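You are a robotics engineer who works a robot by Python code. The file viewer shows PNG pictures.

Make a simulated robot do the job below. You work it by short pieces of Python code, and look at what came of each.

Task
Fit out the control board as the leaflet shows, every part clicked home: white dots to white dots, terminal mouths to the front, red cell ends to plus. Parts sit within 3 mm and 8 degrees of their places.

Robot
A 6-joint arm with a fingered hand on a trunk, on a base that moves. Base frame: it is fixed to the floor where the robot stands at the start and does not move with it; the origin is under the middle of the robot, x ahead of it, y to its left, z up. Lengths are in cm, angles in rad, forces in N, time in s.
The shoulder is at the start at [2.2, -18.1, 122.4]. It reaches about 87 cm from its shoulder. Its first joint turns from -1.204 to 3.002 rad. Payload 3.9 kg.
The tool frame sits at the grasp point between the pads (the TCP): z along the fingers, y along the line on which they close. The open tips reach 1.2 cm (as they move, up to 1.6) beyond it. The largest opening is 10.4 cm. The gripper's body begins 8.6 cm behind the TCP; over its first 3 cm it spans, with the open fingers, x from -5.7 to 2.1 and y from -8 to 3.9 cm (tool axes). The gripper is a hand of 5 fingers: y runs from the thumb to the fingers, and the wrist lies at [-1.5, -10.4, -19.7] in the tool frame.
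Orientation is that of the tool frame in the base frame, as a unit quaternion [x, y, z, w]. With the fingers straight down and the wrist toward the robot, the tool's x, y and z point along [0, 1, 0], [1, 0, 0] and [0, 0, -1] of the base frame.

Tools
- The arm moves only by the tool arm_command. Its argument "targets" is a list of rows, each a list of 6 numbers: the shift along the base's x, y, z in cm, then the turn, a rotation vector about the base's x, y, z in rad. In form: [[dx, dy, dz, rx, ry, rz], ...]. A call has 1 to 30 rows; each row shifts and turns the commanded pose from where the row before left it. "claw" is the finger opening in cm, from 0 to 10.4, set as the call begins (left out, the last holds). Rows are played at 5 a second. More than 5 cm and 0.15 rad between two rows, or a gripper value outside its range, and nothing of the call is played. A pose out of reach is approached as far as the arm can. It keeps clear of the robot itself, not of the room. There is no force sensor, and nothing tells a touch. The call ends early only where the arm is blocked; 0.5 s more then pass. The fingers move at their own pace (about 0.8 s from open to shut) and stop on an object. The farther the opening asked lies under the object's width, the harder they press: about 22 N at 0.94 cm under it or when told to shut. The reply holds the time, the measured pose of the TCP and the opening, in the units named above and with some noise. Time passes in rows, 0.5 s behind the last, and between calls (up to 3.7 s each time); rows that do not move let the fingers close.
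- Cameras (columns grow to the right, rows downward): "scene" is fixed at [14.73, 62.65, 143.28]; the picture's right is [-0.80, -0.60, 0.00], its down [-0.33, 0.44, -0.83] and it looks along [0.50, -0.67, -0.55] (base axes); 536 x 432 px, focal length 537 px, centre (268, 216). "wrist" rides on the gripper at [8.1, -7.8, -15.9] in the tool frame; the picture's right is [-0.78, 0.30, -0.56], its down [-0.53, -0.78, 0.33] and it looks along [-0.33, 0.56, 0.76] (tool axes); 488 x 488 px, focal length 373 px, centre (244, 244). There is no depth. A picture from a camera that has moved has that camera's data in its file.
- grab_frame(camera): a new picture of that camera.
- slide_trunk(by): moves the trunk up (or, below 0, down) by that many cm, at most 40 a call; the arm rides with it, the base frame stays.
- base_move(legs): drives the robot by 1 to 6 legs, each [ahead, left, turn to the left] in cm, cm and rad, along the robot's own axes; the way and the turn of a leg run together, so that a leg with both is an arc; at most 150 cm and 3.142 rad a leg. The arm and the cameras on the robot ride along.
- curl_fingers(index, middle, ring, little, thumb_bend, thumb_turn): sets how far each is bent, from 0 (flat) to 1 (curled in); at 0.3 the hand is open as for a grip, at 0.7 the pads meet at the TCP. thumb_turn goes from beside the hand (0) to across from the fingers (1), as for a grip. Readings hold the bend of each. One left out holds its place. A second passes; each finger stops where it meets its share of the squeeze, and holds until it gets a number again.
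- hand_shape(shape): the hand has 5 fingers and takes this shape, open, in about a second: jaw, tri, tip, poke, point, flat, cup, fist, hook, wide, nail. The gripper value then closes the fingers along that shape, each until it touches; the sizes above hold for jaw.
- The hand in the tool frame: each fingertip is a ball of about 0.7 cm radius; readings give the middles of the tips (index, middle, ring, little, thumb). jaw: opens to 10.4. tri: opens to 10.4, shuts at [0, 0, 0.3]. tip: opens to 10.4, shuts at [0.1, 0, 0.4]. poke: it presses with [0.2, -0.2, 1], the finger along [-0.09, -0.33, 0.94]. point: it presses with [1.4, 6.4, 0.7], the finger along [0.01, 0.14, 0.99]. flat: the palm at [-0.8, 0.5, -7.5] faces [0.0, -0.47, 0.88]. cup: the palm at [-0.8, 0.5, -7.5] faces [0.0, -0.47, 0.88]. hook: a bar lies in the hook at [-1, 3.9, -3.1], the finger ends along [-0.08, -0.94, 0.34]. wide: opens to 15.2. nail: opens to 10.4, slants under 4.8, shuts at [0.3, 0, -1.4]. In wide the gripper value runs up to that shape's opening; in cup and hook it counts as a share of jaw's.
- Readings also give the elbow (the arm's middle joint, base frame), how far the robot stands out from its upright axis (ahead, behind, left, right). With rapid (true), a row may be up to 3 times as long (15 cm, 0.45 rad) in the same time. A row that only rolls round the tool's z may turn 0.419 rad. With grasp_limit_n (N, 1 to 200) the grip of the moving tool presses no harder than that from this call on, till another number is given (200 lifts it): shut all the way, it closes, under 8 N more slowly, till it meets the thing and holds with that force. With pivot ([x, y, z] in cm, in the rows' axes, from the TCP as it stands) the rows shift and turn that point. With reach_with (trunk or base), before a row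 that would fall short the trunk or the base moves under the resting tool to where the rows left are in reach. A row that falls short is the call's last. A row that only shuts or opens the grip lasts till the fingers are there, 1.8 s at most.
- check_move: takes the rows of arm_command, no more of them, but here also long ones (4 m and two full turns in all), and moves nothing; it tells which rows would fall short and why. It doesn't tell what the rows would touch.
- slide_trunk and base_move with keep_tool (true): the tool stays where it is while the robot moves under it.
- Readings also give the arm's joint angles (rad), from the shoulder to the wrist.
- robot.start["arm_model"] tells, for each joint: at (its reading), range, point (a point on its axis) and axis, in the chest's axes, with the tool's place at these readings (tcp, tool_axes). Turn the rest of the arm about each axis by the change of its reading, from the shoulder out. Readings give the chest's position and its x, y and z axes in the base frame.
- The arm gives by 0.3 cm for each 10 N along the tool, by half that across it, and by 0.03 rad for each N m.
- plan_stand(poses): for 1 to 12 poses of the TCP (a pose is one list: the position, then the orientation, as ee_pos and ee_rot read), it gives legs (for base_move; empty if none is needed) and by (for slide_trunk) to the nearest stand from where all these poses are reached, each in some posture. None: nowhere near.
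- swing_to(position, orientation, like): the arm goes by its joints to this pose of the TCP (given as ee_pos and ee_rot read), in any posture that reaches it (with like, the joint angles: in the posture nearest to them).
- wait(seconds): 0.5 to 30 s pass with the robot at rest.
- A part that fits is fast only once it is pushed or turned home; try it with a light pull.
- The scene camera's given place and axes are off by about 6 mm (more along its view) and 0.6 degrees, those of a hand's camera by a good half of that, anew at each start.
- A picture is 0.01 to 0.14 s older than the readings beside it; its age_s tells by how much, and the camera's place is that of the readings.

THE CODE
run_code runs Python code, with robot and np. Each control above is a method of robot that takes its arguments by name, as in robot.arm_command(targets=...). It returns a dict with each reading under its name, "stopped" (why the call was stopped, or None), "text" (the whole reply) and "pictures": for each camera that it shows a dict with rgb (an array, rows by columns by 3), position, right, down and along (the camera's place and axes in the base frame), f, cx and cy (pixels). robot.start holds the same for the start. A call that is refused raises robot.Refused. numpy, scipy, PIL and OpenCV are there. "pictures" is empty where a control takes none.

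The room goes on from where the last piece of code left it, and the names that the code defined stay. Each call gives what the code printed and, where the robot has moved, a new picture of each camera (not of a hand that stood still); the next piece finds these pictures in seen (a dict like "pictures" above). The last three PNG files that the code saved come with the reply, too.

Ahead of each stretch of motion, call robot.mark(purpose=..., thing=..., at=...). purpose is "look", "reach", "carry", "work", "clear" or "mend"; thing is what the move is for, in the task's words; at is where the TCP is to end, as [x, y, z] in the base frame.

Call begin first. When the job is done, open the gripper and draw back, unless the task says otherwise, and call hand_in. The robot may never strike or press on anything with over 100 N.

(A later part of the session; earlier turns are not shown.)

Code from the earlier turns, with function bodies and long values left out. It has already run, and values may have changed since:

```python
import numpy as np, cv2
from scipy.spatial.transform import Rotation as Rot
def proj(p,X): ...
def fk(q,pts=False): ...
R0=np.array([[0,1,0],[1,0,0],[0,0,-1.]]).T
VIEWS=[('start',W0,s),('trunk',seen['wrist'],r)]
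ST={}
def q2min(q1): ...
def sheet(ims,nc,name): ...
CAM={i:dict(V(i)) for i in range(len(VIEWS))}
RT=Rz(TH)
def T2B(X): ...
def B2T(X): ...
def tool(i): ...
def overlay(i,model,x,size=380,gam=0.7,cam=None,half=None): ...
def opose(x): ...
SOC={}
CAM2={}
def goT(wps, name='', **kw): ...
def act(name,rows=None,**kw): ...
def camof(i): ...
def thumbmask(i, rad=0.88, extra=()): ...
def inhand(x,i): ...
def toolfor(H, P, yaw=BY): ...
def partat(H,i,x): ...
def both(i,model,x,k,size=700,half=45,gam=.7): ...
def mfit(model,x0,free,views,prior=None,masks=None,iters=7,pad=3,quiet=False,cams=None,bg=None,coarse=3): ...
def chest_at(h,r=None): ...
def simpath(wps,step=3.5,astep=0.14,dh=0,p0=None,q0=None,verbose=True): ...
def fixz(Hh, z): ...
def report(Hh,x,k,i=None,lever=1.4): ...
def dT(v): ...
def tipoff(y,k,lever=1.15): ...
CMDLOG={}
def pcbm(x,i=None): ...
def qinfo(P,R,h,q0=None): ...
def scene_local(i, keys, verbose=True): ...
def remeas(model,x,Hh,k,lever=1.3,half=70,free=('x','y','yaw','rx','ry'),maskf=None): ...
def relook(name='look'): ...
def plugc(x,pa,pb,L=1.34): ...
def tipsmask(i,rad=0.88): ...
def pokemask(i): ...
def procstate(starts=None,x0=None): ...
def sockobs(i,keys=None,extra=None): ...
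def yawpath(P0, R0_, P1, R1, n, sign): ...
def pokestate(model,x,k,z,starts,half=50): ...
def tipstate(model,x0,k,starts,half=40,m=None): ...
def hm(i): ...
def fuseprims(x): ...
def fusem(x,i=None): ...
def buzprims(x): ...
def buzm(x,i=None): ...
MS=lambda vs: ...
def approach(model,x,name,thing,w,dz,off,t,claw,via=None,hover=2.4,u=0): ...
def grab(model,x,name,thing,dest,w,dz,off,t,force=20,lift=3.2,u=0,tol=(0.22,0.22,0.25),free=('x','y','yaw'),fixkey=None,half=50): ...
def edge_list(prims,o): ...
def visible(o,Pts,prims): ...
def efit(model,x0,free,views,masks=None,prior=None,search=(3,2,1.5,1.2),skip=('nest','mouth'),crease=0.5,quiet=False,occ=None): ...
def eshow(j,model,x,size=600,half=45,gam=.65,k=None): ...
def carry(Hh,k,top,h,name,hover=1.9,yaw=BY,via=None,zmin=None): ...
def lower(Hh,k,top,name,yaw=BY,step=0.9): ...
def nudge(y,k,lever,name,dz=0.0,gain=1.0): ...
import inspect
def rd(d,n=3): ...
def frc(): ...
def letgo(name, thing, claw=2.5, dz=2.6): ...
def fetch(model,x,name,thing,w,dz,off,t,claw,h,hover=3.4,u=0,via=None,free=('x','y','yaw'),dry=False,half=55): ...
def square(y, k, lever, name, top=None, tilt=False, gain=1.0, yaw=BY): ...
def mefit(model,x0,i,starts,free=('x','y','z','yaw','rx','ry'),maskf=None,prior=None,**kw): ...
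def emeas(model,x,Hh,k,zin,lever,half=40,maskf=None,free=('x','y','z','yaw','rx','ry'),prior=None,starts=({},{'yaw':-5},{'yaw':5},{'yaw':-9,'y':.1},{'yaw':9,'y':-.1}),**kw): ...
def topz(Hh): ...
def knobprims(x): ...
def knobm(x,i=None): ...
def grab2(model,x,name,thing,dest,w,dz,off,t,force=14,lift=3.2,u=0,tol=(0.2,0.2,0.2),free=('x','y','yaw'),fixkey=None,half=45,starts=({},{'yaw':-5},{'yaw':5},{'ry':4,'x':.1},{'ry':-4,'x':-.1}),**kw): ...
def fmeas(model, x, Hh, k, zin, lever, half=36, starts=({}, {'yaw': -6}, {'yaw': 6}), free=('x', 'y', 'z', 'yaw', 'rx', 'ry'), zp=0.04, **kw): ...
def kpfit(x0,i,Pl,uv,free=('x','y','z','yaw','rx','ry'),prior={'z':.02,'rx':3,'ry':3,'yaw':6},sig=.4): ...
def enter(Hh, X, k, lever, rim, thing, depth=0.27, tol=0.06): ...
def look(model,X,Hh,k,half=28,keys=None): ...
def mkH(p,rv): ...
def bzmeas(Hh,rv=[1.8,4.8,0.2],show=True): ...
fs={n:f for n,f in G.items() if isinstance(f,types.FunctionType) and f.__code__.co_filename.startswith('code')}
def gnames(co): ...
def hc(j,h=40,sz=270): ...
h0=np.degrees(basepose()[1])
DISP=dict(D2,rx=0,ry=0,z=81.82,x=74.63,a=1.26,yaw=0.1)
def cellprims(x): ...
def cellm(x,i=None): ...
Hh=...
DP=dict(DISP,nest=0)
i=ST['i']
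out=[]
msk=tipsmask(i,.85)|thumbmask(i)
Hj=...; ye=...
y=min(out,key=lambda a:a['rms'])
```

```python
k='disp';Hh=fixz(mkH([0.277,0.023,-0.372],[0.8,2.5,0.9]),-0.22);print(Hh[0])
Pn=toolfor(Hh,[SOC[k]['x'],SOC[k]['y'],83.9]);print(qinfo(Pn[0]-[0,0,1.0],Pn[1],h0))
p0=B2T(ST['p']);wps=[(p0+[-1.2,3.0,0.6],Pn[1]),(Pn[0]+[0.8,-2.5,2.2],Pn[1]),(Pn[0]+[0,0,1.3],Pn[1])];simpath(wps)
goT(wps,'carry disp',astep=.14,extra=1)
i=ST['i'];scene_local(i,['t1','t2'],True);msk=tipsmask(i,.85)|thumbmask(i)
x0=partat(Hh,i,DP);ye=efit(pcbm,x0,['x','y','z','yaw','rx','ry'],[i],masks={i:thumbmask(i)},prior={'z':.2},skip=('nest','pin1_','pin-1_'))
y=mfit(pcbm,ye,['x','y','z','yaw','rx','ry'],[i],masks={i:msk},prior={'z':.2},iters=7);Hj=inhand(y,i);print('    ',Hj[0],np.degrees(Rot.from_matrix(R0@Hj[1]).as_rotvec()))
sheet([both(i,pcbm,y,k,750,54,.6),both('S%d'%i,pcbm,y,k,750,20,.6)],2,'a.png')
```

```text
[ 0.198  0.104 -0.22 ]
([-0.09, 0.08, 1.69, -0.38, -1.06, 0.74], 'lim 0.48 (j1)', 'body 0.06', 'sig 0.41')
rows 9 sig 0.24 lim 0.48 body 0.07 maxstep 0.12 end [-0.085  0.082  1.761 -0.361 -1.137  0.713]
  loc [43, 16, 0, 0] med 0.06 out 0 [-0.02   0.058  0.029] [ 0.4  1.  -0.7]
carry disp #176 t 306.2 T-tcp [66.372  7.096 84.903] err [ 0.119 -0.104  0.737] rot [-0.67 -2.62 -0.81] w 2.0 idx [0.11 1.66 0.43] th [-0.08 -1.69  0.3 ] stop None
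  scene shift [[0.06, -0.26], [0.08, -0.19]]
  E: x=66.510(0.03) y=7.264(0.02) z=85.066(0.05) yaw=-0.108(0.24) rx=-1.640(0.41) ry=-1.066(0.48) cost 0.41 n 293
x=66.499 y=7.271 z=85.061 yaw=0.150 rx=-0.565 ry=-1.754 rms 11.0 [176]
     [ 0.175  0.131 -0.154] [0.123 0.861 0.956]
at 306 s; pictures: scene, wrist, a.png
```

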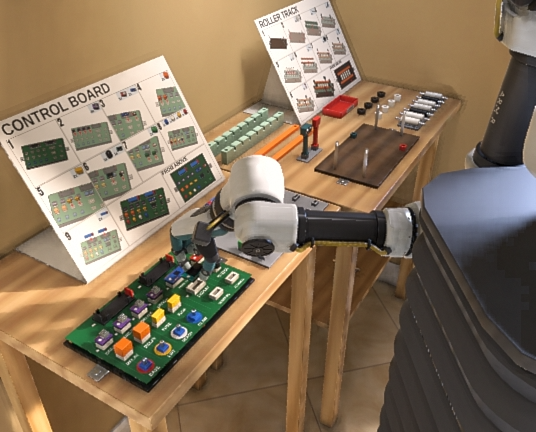

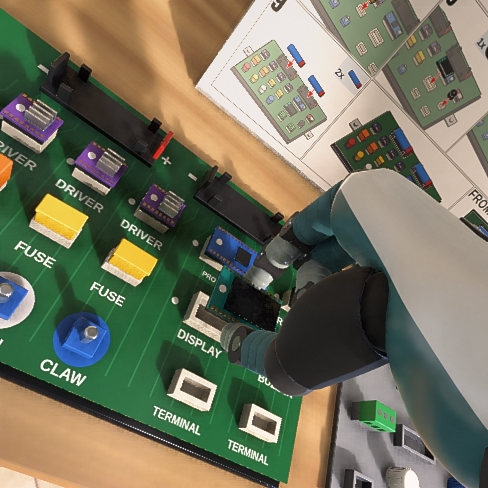

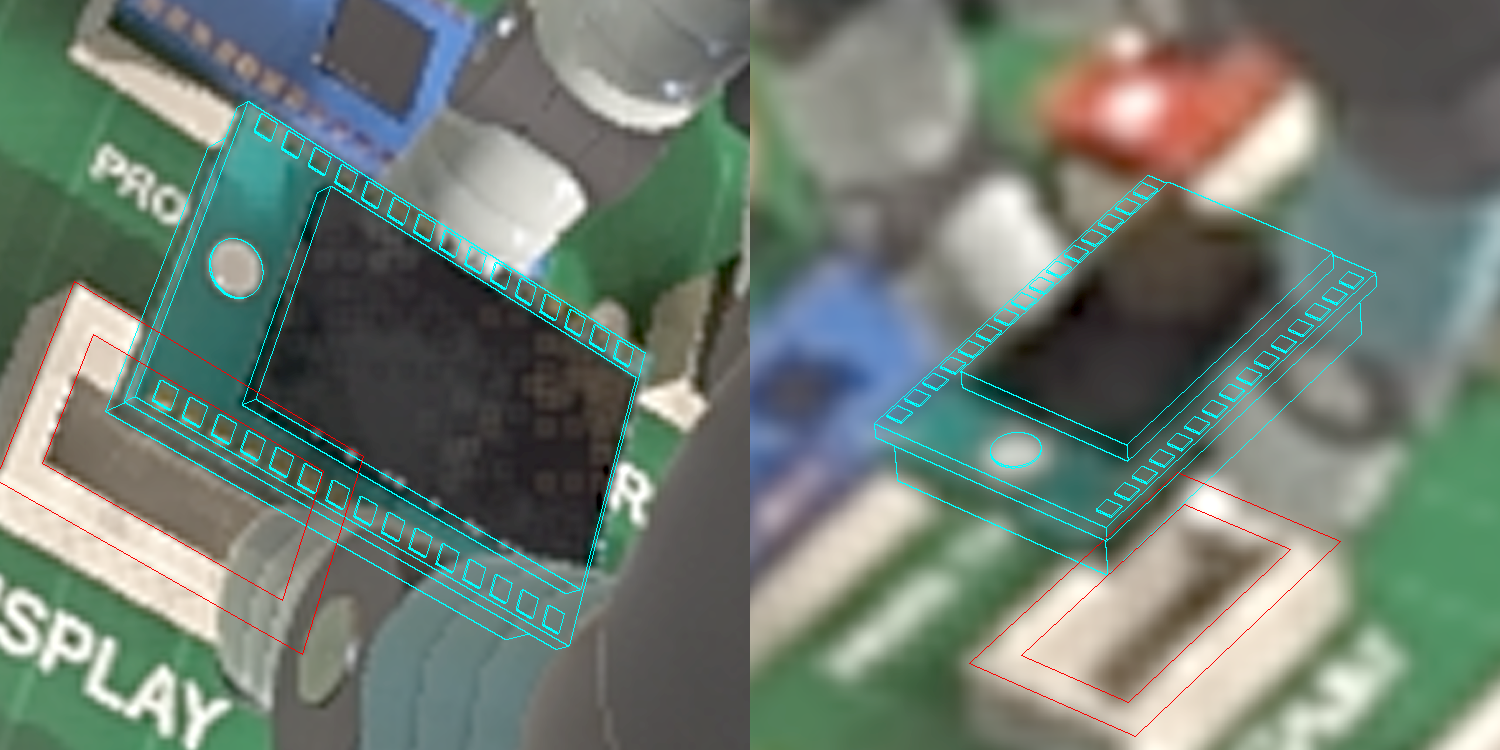

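```python
zin=-0.12;Hh=fixz(mkH(Hj[0],[-0.4,1.3,0.8]),zin)
def dmeas(Hh,zin,zp=.05,show=True):
    i=ST['i'];scene_local(i,['t1','t2'],False);msk=tipsmask(i,.85)|thumbmask(i)
    ye=efit(pcbm,partat(Hh,i,DP),['x','y','z','yaw','rx','ry'],[i],masks={i:thumbmask(i)},prior={'z':zp},skip=('nest','pin1_','pin-1_'),quiet=True)
    y=mfit(pcbm,ye,['x','y','z','yaw','rx','ry'],[i],masks={i:msk},prior={'z':zp},iters=6,quiet=True)
    y=dict(y,**{q:(y[q]+ye[q])/2 for q in('x','y','z','yaw','rx','ry')});Hn=inhand(y,i);print('  in hand',Hn[0],np.degrees(Rot.from_matrix(R0@Hn[1]).as_rotvec()))
    if zin is not None:Hn=fixz(Hn,zin)
    y=report(Hn,DP,'disp',lever=1.35)
    if show:sheet([both(i,pcbm,y,'disp',750,54,.6),both('S%d'%i,pcbm,y,'disp',750,20,.6)],2,'a.png')
    return y,Hn
lower(Hh,k,83.92,'lower disp')
y,Hh=dmeas(Hh,zin)
```

```text
loc [39, 16, 0, 0] med 0.07 out 0 [ 0.011  0.045 -0.06 ] [ 0.2  0.5 -0.5]
lower disp #177 t 307.2 T-tcp [66.005  7.309 83.856] err [-0.002 -0.095  0.797] rot [ 0.4  -1.3  -1.23] w 2.0 idx [0.11 1.66 0.43] th [-0.08 -1.69  0.3 ] stop None
  in hand [ 0.174  0.141 -0.164] [-0.357 -0.112  1.266]
  part at 66.170 7.456 83.980  tip off -0.073 0.002  rx 0.0 ry -1.4 yaw 0.0
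at 307 s; pictures: scene, wrist, a.png
```

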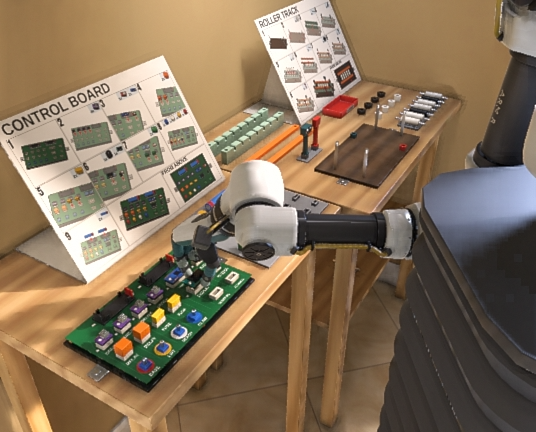

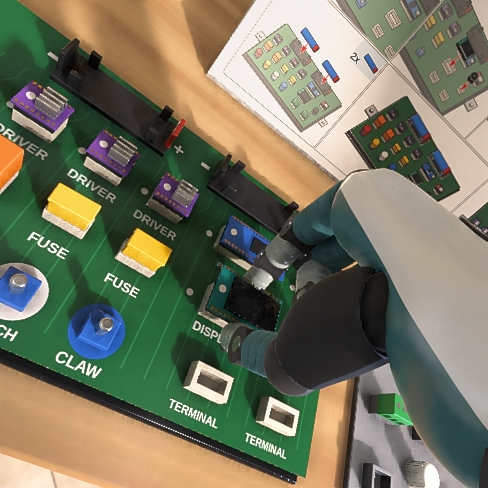

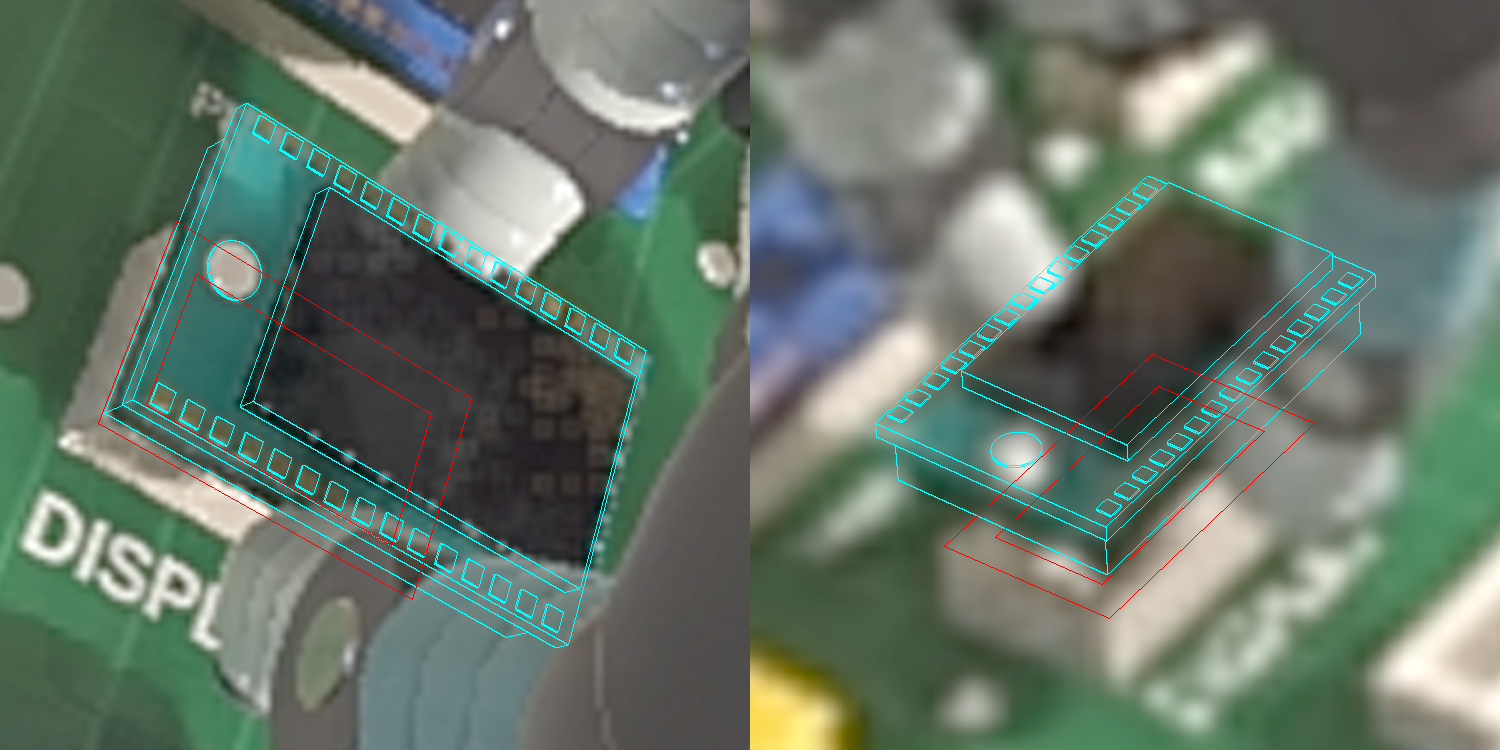

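```python
def blob(img,uv,r=3.2,it=4,ch=0):
    g=img[...,ch].astype(float);u=np.array(uv,float);Y_,X_=np.mgrid[:g.shape[0],:g.shape[1]]+.5
    for _ in range(it):
        d=np.hypot(X_-u[0],Y_-u[1]);bg=np.median(g[(d>r)&(d<r+1.5)]);w=np.clip(g-bg-0.25*(g[d<r].max()-bg),0,None)*(d<r);u=np.array([(w*X_).sum(),(w*Y_).sum()])/w.sum()
    return u
def tri(obs):
    A=np.zeros((3,3));b=np.zeros(3)
    for c,uv,w in obs:
        d=c['along']+c['right']*(uv[0]-c['cx'])/c['f']+c['down']*(uv[1]-c['cy'])/c['f'];d/=np.linalg.norm(d);M=(np.eye(3)-np.outer(d,d))*w;A+=M;b+=M@c['position']
    return np.linalg.solve(A,b)
# board dot left of the display socket, from hand-camera views
obs=[]
for j in(172,162,163,176,177,95,102):
    u0=proj(CAM[j],T2B([66.29,9.95,81.56]));u=blob(CAM[j]['rgb'],u0,7);obs.append((CAM[j],u,1))
Xd=tri(obs);print('board dot',B2T(Xd),[np.round(proj(c,Xd)-u,1).tolist() for c,u,_ in obs])
for j in(176,177):
    c=camof('S%d'%j);ub=proj(c,Xd);sh=blob(c['rgb'],ub)-ub
    pos,R=opose(partat(Hh,j,DP));Xp=pos+R@[0,DP['dy'],0.02];up=proj(c,Xp);sp=blob(c['rgb'],up)-up
    uw=blob(CAM[j]['rgb'],proj(CAM[j],Xp),7);X2=tri([(CAM[j],uw,25),(c,up+sp-sh,1)]);X3=tri([(CAM[j],uw,25),(c,up+sp,1)]);print(j,'board dot shift',sh,'part dot shift',sp,'dot moved by',B2T(X2)-B2T(Xp),B2T(X3)-B2T(Xp))
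```

```text
board dot [66.397  9.799 81.31 ] [[0.7, 0.4], [0.6, 0.5], [0.3, 0.6], [-0.3, -0.4], [-1.0, -0.3], [0.0, -0.0], [0.5, -0.4]]
176 board dot shift [ 0.211 -0.52 ] part dot shift [-0.048  0.313] dot moved by [ 0.22  -0.157 -0.388] [ 0.058 -0.034 -0.114]
177 board dot shift [ 0.299 -0.53 ] part dot shift [0.281 0.642] dot moved by [ 0.264 -0.196 -0.502] [ 0.107 -0.076 -0.218]
at 307 s; pictures: none, as the robot has not moved
```

```python
for j in(173,174,175,176,177):
    x0=dict(DP) if j<175 else partat(Hh,j,DP);msk=tipsmask(j,.85)|thumbmask(j)
    ye=efit(pcbm,x0,['x','y','z','yaw','rx','ry'],[j],masks={j:msk},prior={'z':1,'rx':2,'ry':2},skip=('nest','pin1_','pin-1_'),quiet=True)
    y=mfit(pcbm,x0,['x','y','z','yaw','rx','ry'],[j],masks={j:msk},prior={'z':1,'rx':2,'ry':2},iters=8,quiet=True)
    print(j,'nominal',inhand(x0,j)[0],'| edge',inhand(ye,j)[0],np.round([ye['rx'],ye['ry']],1),'| region',inhand(y,j)[0],np.round([y['rx'],y['ry']],1))
sheet([hc(j,56,560) for j in(174,175,177)],3,'a.png')
```

```text
173 nominal [-0.17   0.014  2.546] | edge [-0.267  0.178  2.779] [-1.5 -0.6] | region [-0.115 -0.04   2.435] [0.8 0.5]
174 nominal [0.157 0.124 0.159] | edge [-0.159  0.516  0.81 ] [-4.3 -1.1] | region [0.193 0.072 0.096] [1.2 0.7]
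175 nominal [ 0.151  0.164 -0.12 ] | edge [ 0.271 -0.012 -0.527] [-6.2 -7.4] | region [ 0.266  0.036 -0.315] [ 1.3 -1.3]
176 nominal [ 0.151  0.164 -0.12 ] | edge [ 0.235  0.035 -0.422] [-7.1 -1.4] | region [ 0.175  0.122 -0.158] [-0.8 -2.3]
177 nominal [ 0.151  0.164 -0.12 ] | edge [ 0.26   0.011 -0.46 ] [-6.2 -0.9] | region [ 0.178  0.127 -0.181] [ 0.4 -2.1]
at 307 s; pictures: a.png
```

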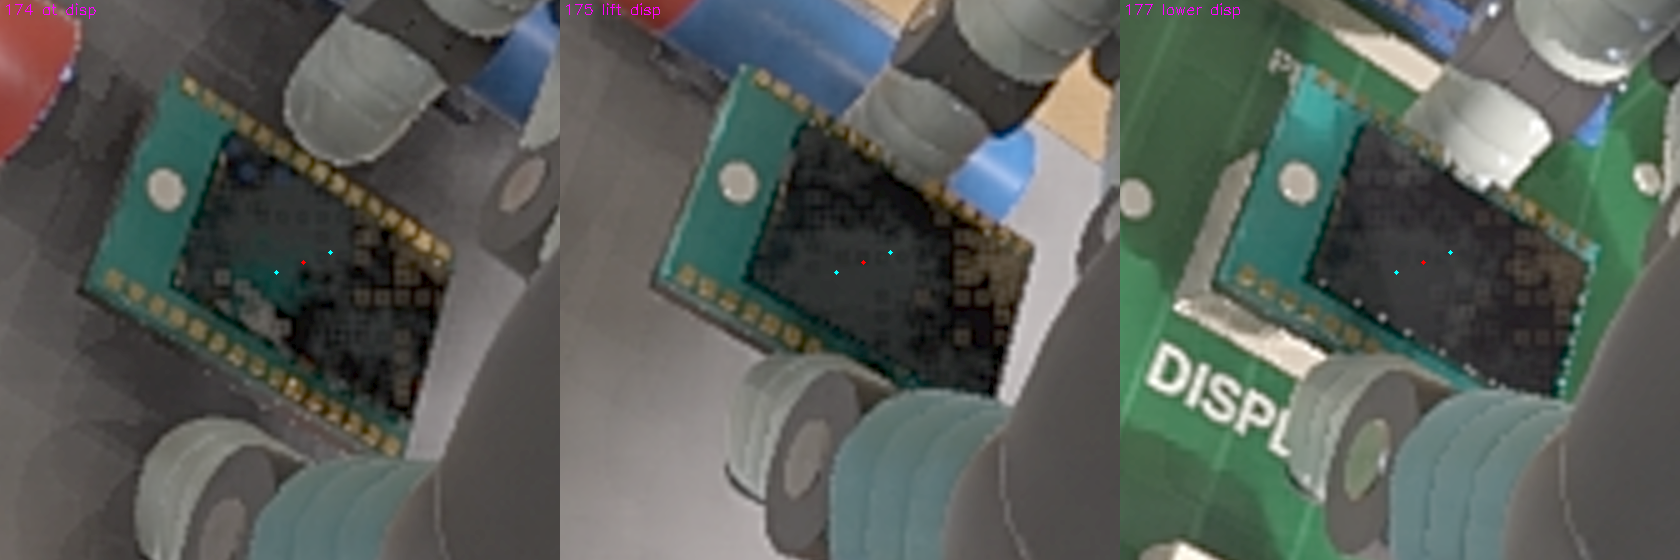

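```python
zin=-0.05;Hh=fixz(Hh,zin);yp=partat(Hh,ST['i'],DP);e=tipoff(yp,k,1.35);print(e,yp['z'])
ST['ez']=0.77;robot.mark(purpose='work',thing='display',at=(ST['p']+[0,0,83.04-yp['z']]).tolist())
act('into mouth',[dT([-e[0],-e[1]*.7,-0.1]),[0,0,-0.16,0,0,0],[0,0,-0.14,0,0,0],[0,0,-0.1,0,0,0],[0.]*6]);print('top',topz(Hh),'F',frc())
y,H2=dmeas(Hh,zin)
```

```text
[-0.034 -0.035] 83.91102693642549
  loc [39, 16, 0, 0] med 0.07 out 1 [-0.085 -0.081 -0.02 ] [ 0.1  0.7 -0.3]
into mouth #178 t 308.7 T-tcp [66.148  7.395 83.42 ] err [ 0.106 -0.034  0.862] rot [ 0.33 -1.44 -1.24] w 1.98 idx [0.05 1.54 0.37] th [ 0.06 -1.62  0.13] stop None
top 83.47608581033059 F 3.0698342612972924
  in hand [ 0.105  0.263 -0.084] [-0.843 -1.448  0.371]
  part at 66.430 7.476 83.478  tip off 0.222 0.008  rx -0.5 ry -2.9 yaw -0.9
at 309 s; pictures: scene, wrist, a.png
```

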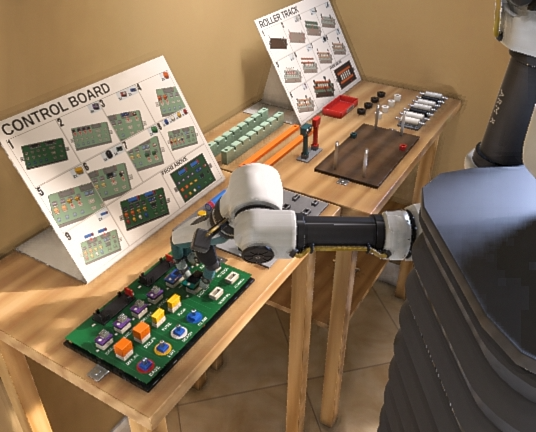

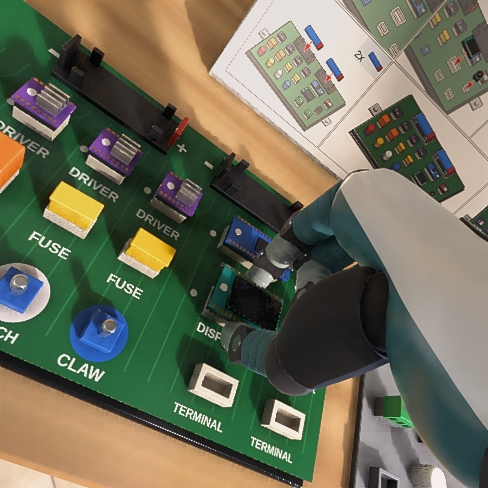

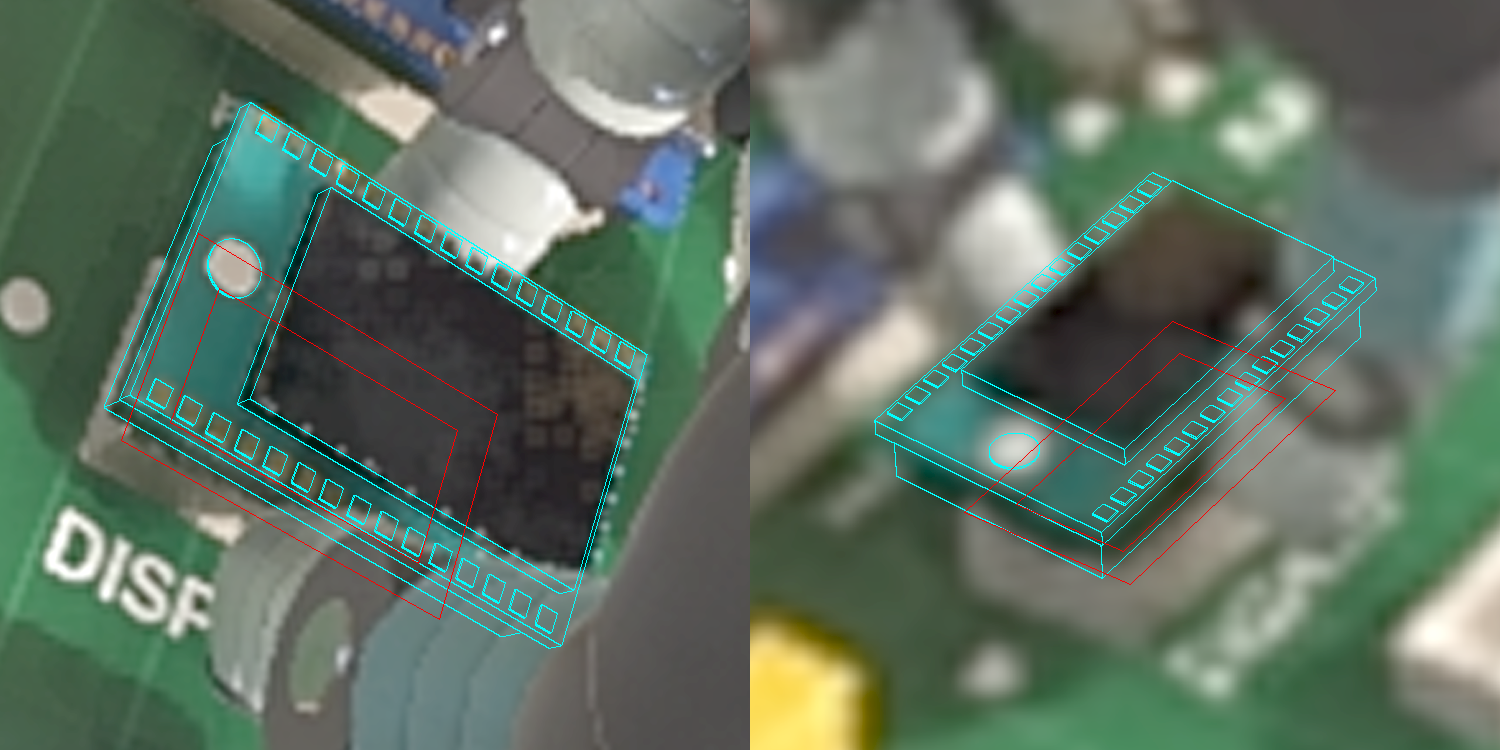

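```python
zin=-0.15;Hh=fixz(H2,zin)
act('slide',[dT([-0.03,0,0.1]),dT([-0.1,-0.03,0]),[0.]*6]);print('F',frc())
y,Hh=dmeas(Hh,zin)
```

```text
loc [41, 16, 0, 0] med 0.07 out 1 [-0.048  0.    -0.013] [ 0.4  0.7 -0.2]
slide #179 t 309.4 T-tcp [66.096  7.38  83.408] err [ 0.184 -0.019  0.75 ] rot [ 0.34 -1.42 -1.24] w 1.98 idx [-0.09  1.7   0.38] th [ 0.06 -1.62  0.13] stop None
F -0.6625937538867681
  in hand [ 0.166  0.239 -0.222] [ 0.329 -0.264  0.31 ]
  part at 66.373 7.502 83.566  tip off 0.137 0.063  rx 0.7 ry -1.7 yaw -0.9
at 309 s; pictures: scene, wrist, a.png
```

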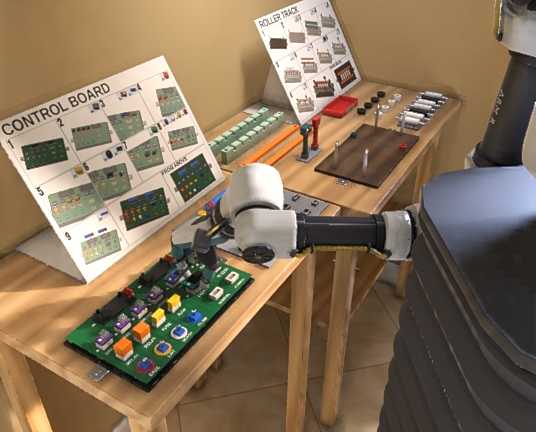

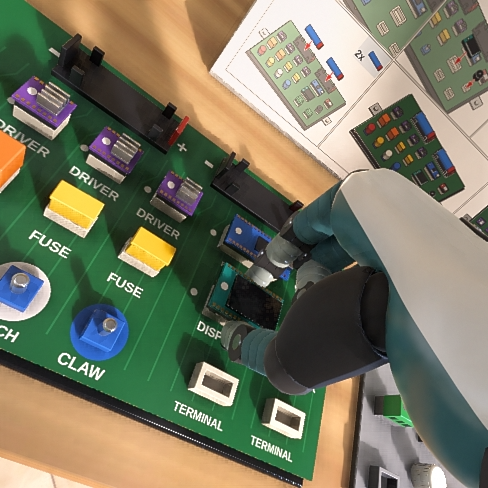

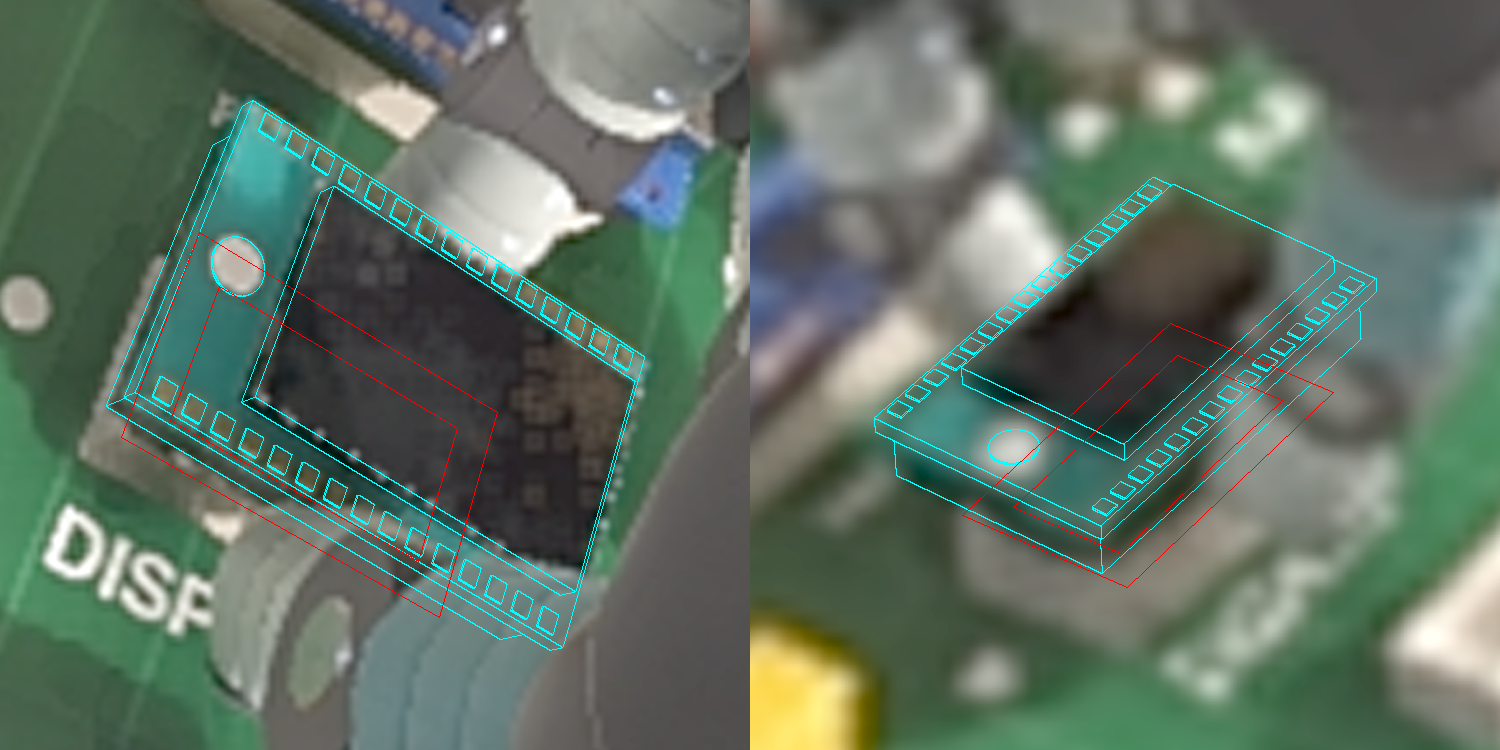

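```python
zin=-0.25;Hh=fixz(Hh,zin)
act('recentre',[dT([0,0,0.22]),dT([0.01,-0.06,0.0]),[0.]*6]);print('F',frc())
y,Hh=dmeas(Hh,zin)
j=ST['i'];c=camof('S%d'%j);pos,R=opose(y);Xp=pos+R@[0,DP['dy'],0.02];up=proj(c,Xp);sp=blob(c['rgb'],up)-up;uw=blob(CAM[j]['rgb'],proj(CAM[j],Xp),7);print('dot moved by',B2T(tri([(CAM[j],uw,25),(c,up+sp,1)]))-B2T(Xp))
sheet([hc(j,56,560) for j in(177,179,180)],3,'b.png')
```

```text
loc [41, 16, 0, 0] med 0.06 out 1 [-0.007  0.006  0.026] [-0.1 -0.1 -1. ]
recentre #180 t 310.1 T-tcp [66.046  7.347 83.554] err [0.124 0.008 0.676] rot [ 0.38 -1.4  -1.25] w 1.97 idx [-0.09  1.7   0.38] th [ 0.03 -1.44  0.19] stop None
F -3.1351259278197485
  in hand [ 0.145  0.261 -0.246] [ 0.058 -0.024 -0.161]
  part at 66.302 7.486 83.811  tip off 0.059 0.042  rx 0.5 ry -1.4 yaw -1.4
dot moved by [ 0.085 -0.051 -0.152]
at 310 s; pictures: scene, wrist, a.png, b.png
```

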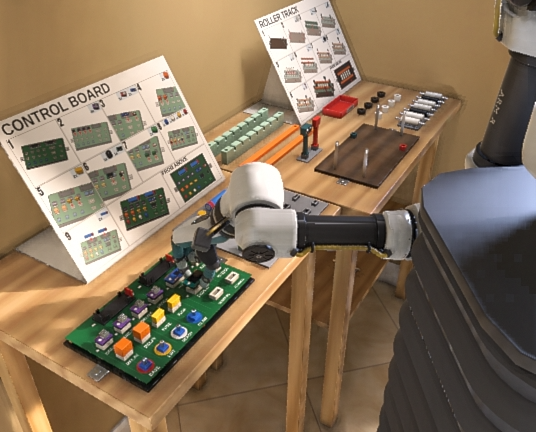

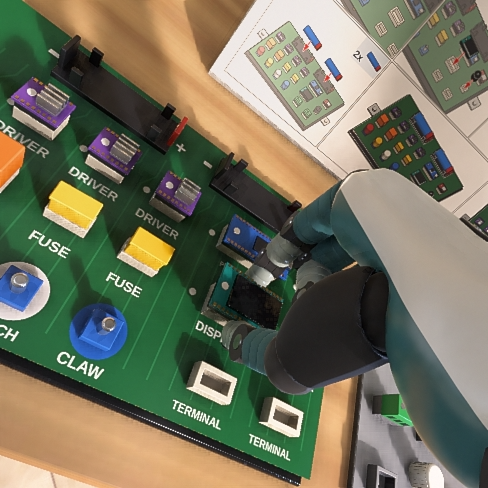

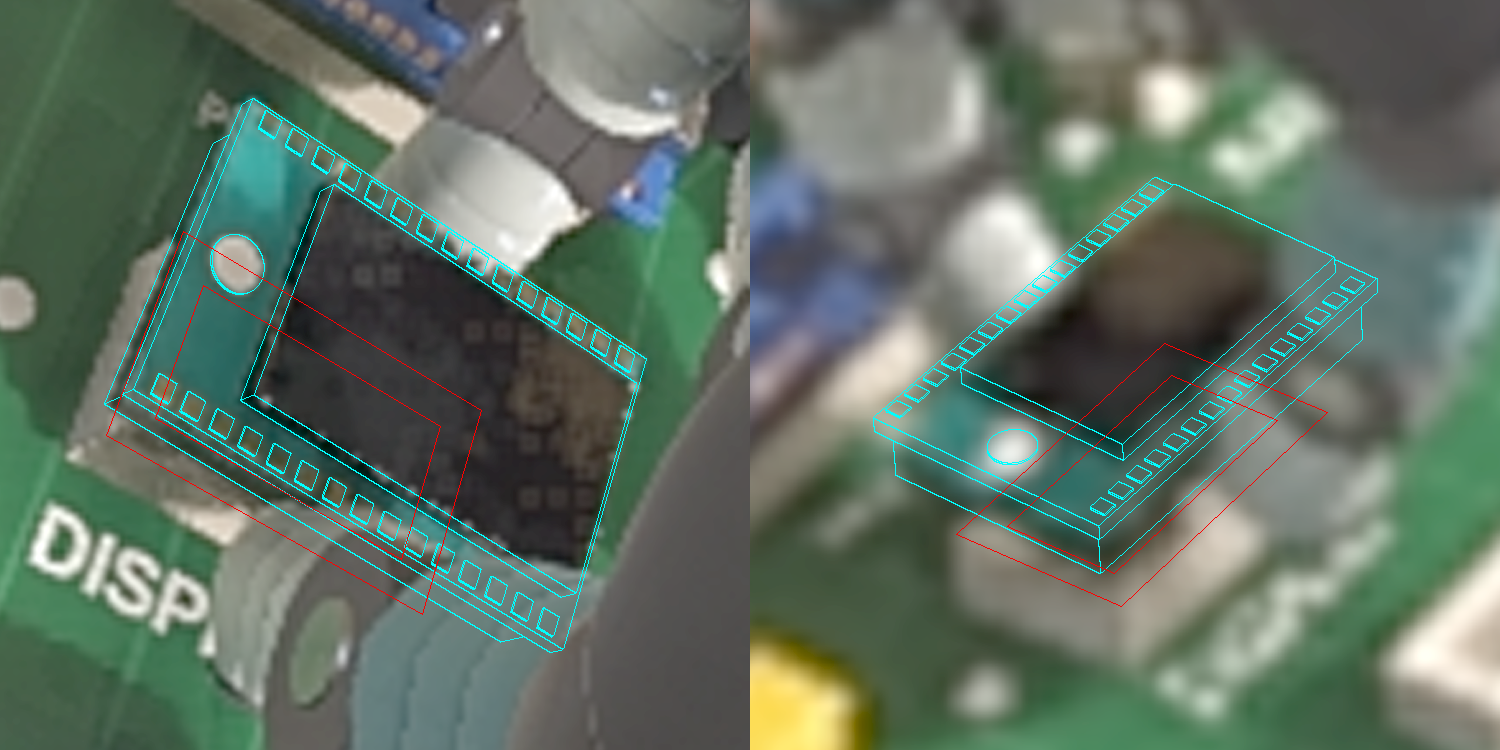

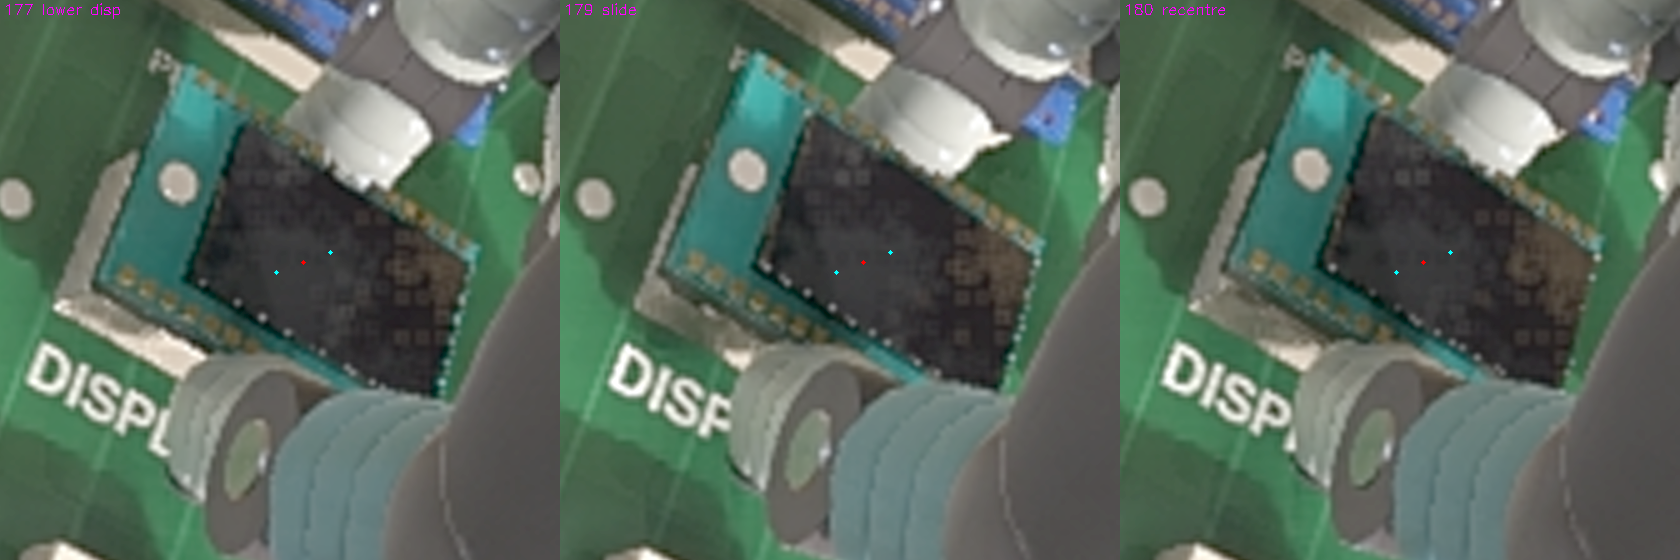

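```python
zin=-0.18;Hh=fixz(Hh,zin)
a=dT([-0.09,0.0,0.03]);a[5]=0.018
act('centre',[a,[0.]*6]);print('F',frc())
y,Hh=dmeas(Hh,zin)
def dotchk(y):
    j=ST['i'];c=camof('S%d'%j);pos,R=opose(y);Xp=pos+R@[0,DP['dy'],0.02];up=proj(c,Xp);sp=blob(c['rgb'],up)-up;uw=blob(CAM[j]['rgb'],proj(CAM[j],Xp),7);print('  dot moved by',B2T(tri([(CAM[j],uw,25),(c,up+sp,1)]))-B2T(Xp))
dotchk(y)
```

```text
loc [41, 16, 0, 0] med 0.07 out 1 [-0.028 -0.013  0.01 ] [-0.9 -0.   0.5]
centre #181 t 310.9 T-tcp [65.723  7.173 83.611] err [-0.109 -0.166  0.703] rot [ 0.41 -1.35 -0.24] w 1.97 idx [-0.09  1.7   0.38] th [-0.02 -1.58  0.15] stop None
F -2.231897145656244
  in hand [ 0.086  0.282 -0.168] [-1.379  0.642  1.295]
  part at 65.995 7.262 83.798  tip off -0.264 -0.215  rx -1.0 ry -0.7 yaw 1.0
  dot moved by [ 0.025 -0.002 -0.051]
at 311 s; pictures: scene, wrist, a.png
```

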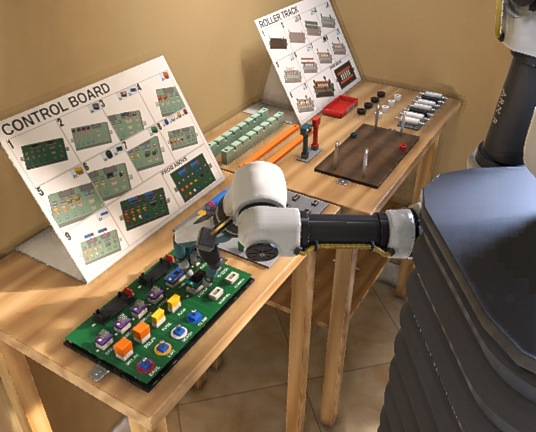

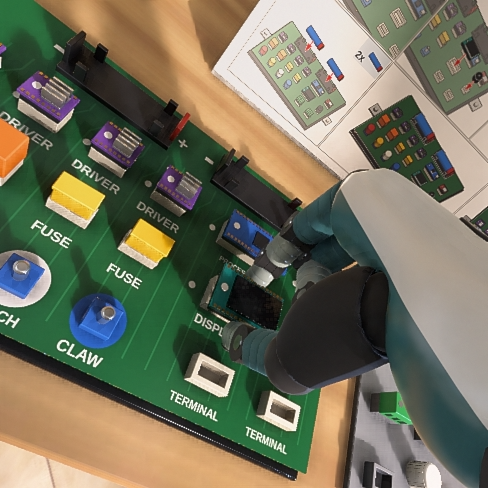

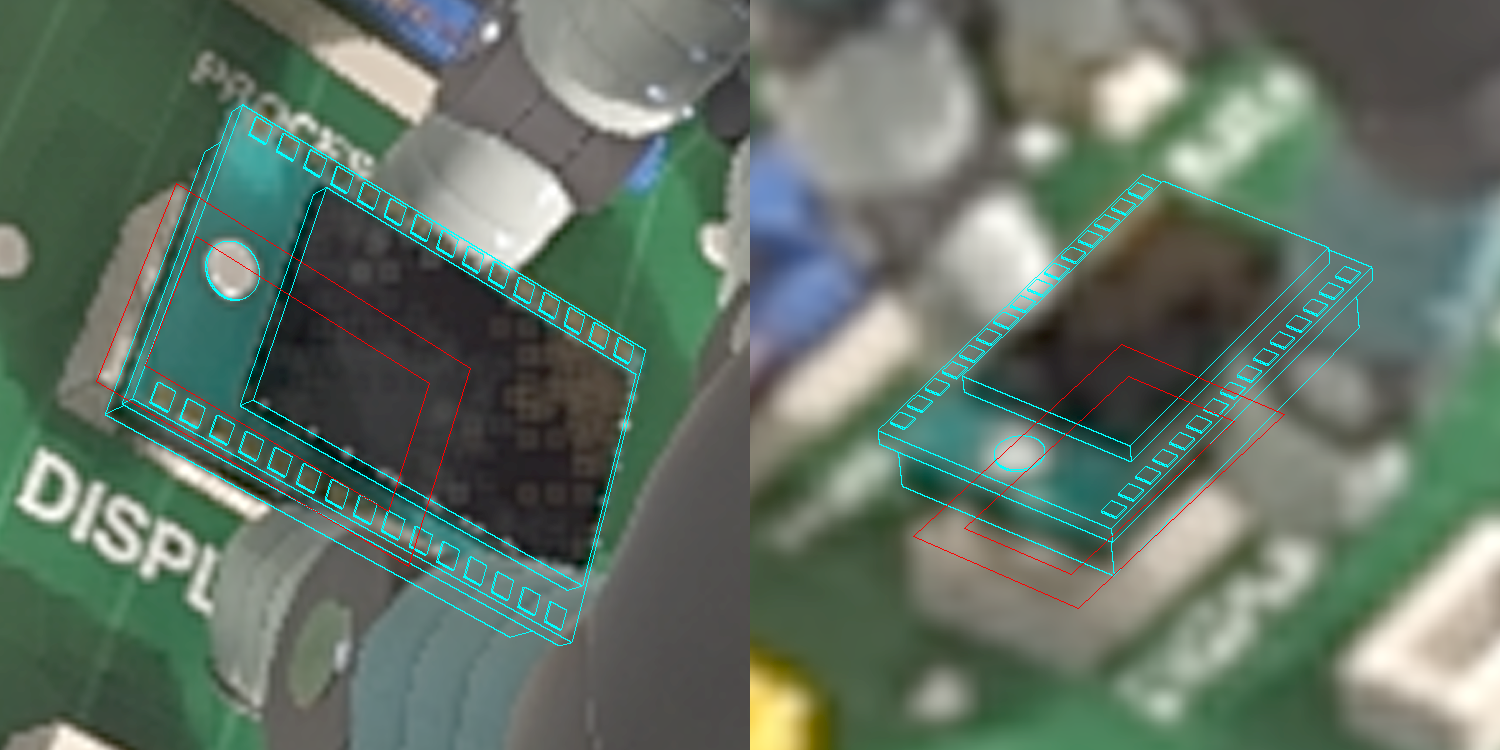

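```python
for j in range(176,182):
    n,w,r=VIEWS[j];q=np.array(r['joint angles']);p,R=tool(j);cp_,cR_=CMDLOG[j]
    print(j,n,np.round(q,3),'body %.3f'%(q[1]-q2min(q[0])),'err',np.round(B2T(p-cp_),2),'rot err',np.round(np.degrees(Rot.from_matrix(RT.T@R@cR_.T@RT).as_rotvec()),2),'chest',r['chest position'],r['robot x, y, heading'],r['bend'])
print(VIEWS[179][2]['text'][:600])
for row in([[0,0,-0.5,0,0,0]],[[0,0,-1.2,0,0,0]],[dT([-0.5,0,-1.2])],[dT([-1.5,0,-1.2])]):print(robot.check_move(targets=row)['text'][:300])
```

```text
176 carry disp [-0.089  0.091  0.     1.765 -0.353 -1.131  0.71 ] body 0.075 err [ 0.12 -0.1   0.74] rot err [ 0.36 -0.53  0.49] chest [11.0, 9.3, 134.6] [12.76, 11.15, 0.711] [0.63, 1.0, 1.0, 1.0, 0.62, 1.0]
177 lower disp [-0.091  0.091  0.     1.742 -0.332 -1.121  0.726] body 0.075 err [-0.  -0.1  0.8] rot err [ 0.37 -0.53  0.3 ] chest [11.0, 9.28, 134.6] [12.76, 11.15, 0.711] [0.63, 1.0, 1.0, 1.0, 0.62, 1.0]
178 into mouth [-0.087  0.087  0.     1.724 -0.339 -1.103  0.731] body 0.072 err [ 0.11 -0.03  0.86] rot err [ 0.29 -0.67  0.29] chest [11.04, 9.28, 134.6] [12.76, 11.15, 0.711] [0.63, 1.0, 1.0, 1.0, 0.63, 1.0]
179 slide [-0.091  0.086  0.     1.728 -0.34  -1.103  0.731] body 0.070 err [ 0.18 -0.02  0.75] rot err [ 0.31 -0.65  0.29] chest [11.02, 9.39, 134.47] [12.76, 11.15, 0.711] [0.62, 1.0, 1.0, 1.0, 0.63, 1.0]
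180 recentre [-0.093  0.087  0.     1.733 -0.337 -1.108  0.73 ] body 0.071 err [0.12 0.01 0.68] rot err [ 0.34 -0.63  0.29] chest [11.03, 9.4, 134.47] [12.76, 11.16, 0.711] [0.62, 1.0, 1.0, 1.0, 0.63, 1.0]
181 centre [-0.103  0.094  0.     1.747 -0.321 -1.105  0.712] body 0.078 err [-0.11 -0.17  0.7 ] rot err [ 0.37 -0.58  0.27] chest [10.84, 9.31, 134.49] [12.75, 11.15, 0.711] [0.62, 1.0, 1.0, 1.0, 0.63, 1.0]
time_s: 309.4
ee_pos: [64.97, 14.22, 83.49]
ee_rot: [0.677, 0.736, 0.011, 0.005]
width: 1.98
shape: tip
bend: [0.62, 1.0, 1.0, 1.0, 0.63, 1.0]
fingertips: [[-0.09, 1.7, 0.38], [-0.81, -0.2, -5.88], [-2.51, -0.36, -6.57], [-3.67, -0.51, -7.0], [0.06, -1.62, 0.13]]
joint angles: [-0.091, 0.086, 0.0, 1.728, -0.34, -1.103, 0.731]
elbow: [27.24, -3.77, 101.8]
joints allow a turn about the tool's z of: [0.175, -2.793]
trunk travel left (down, up): [-44.9, 0.8]
robot x, y, heading: [12.76, 11.15, 0.711]
stands out: [45.3, 30.9, 28.5, 38.1]
chest position: [11.02, 9.39, 134.47]
chest axes: [[0.758, 0.
every row is in reach
fingertips at the last pose, as now bent (base frame): [[66.4, 14.2, 82.8], [64.5, 13.2, 89.0], [64.4, 11.5, 89.7], [64.5, 10.3, 90.1], [63.1, 13.9, 82.9]]
every row is in reach
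fingertips at the last pose, as now bent (base frame): [[66.4, 14.2, 82.1], [64.5, 13.2, 88.3], [64.4, 11.5, 89.0], [64.5, 10.3, 89.4], [63.1, 13.9, 82.2]]
every row is in reach
fingertips at the last pose, as now bent (base frame): [[65.9, 14.2, 82.1], [64.0, 13.2, 88.3], [63.9, 11.4, 89.0], [64.0, 10.2, 89.4], [62.6, 13.9, 82.2]]
every row is in reach
fingertips at the last pose, as now bent (base frame): [[64.9, 14.1, 82.1], [63.0, 13.1, 88.3], [62.9, 11.3, 89.0], [63.0, 10.1, 89.4], [61.6, 13.7, 82.2]]
at 311 s; pictures: scene, wrist
```

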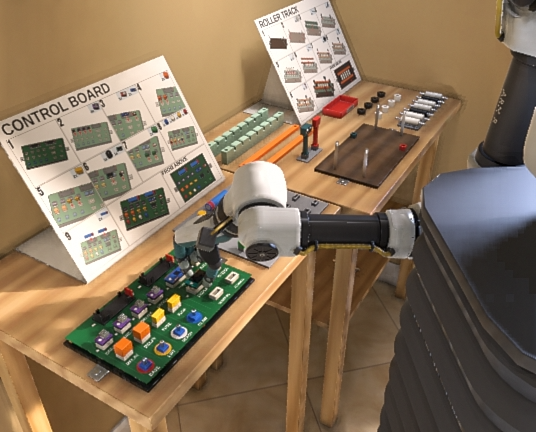

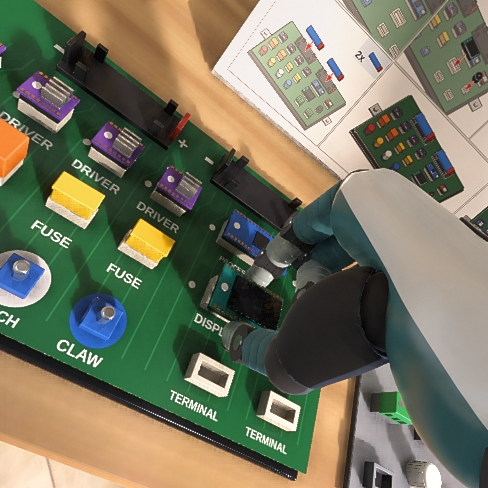

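```python
print([n for n in fs if 'fk' in n.lower()]);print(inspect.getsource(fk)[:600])
for j in list(range(162,182)):
    n,w,r=VIEWS[j];q=np.array(r['joint angles']);p,R=tool(j);cp_,cR_=CMDLOG[j];c0,C0=chest_at(0.711) if False else (np.array(VIEWS[176][2]['chest position']),np.array(VIEWS[176][2]['chest axes']).T)
    o=fk(q);pa=c0+C0@np.array(o[0]).reshape(3)
    print(j,n[:10].ljust(10),'true-cmd',np.round(B2T(p-cp_),2),'arm-cmd',np.round(B2T(pa-cp_),2),'true-arm',np.round(B2T(p-pa),2),'chest',np.round(B2T(np.array(r['chest position'])-c0),2),np.round(np.degrees(Rot.from_matrix(np.array(r['chest axes']).T@C0.T).as_rotvec()),2))
```

```text
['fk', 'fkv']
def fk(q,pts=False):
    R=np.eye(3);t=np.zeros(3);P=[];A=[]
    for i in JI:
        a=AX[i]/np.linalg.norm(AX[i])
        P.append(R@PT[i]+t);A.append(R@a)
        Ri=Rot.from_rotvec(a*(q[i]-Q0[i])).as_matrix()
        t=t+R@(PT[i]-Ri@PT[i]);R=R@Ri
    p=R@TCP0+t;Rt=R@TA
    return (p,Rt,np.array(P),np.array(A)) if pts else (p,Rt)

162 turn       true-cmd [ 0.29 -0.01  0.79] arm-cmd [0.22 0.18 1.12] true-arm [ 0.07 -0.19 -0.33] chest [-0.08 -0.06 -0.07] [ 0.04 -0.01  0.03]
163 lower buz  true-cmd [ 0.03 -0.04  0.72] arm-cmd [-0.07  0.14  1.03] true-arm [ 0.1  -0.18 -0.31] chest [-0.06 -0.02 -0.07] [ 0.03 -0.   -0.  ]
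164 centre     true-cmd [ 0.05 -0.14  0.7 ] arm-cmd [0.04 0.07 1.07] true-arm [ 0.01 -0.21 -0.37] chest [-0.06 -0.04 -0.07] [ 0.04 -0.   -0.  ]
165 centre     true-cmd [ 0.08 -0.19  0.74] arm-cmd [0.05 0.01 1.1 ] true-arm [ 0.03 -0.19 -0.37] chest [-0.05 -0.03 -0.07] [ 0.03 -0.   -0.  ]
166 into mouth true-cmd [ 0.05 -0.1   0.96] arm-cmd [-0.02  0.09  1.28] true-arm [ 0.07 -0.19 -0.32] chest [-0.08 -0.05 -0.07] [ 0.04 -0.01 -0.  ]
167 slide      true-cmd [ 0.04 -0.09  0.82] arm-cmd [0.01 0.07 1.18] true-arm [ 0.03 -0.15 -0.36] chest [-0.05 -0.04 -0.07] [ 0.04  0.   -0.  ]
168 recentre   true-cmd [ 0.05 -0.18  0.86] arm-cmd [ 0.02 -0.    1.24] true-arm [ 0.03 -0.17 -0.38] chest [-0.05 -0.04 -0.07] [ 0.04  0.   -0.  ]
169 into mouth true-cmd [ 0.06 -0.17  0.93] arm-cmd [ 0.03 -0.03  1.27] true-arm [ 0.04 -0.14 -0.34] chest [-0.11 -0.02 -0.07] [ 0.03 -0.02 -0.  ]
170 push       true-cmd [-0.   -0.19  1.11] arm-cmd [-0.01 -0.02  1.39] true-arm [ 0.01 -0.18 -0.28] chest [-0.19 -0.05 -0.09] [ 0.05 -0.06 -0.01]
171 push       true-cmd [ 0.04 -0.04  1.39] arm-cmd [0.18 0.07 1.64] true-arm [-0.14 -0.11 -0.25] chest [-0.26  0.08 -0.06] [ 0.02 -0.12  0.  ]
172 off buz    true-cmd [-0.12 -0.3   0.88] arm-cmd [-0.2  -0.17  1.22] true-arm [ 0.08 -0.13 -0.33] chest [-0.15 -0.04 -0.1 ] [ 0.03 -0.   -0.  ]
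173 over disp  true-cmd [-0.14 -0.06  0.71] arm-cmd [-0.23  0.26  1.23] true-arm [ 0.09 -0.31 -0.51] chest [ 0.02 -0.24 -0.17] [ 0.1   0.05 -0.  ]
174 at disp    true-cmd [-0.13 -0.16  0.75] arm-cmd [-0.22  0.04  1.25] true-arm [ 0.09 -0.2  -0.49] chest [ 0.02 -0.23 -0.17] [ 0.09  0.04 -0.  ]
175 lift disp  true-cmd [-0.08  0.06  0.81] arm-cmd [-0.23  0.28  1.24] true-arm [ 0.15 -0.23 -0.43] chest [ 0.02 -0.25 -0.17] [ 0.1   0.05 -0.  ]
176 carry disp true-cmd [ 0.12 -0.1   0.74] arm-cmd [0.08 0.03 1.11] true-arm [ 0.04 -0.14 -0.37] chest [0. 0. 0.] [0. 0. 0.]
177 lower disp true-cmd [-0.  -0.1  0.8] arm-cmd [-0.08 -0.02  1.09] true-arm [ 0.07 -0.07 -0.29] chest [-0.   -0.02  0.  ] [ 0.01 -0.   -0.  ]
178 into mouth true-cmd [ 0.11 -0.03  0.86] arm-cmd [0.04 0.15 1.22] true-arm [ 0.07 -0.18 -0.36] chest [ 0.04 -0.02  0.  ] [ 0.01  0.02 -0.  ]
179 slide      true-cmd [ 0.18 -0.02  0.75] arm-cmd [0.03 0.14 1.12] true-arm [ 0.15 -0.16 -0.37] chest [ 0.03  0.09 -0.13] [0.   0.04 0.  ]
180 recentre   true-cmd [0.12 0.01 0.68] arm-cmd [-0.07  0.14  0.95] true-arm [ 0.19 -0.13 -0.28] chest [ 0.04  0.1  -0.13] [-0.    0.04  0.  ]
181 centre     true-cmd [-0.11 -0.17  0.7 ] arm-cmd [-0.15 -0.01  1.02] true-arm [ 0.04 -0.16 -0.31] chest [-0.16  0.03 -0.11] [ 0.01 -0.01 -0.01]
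at 311 s; pictures: none, as the robot has not moved
```

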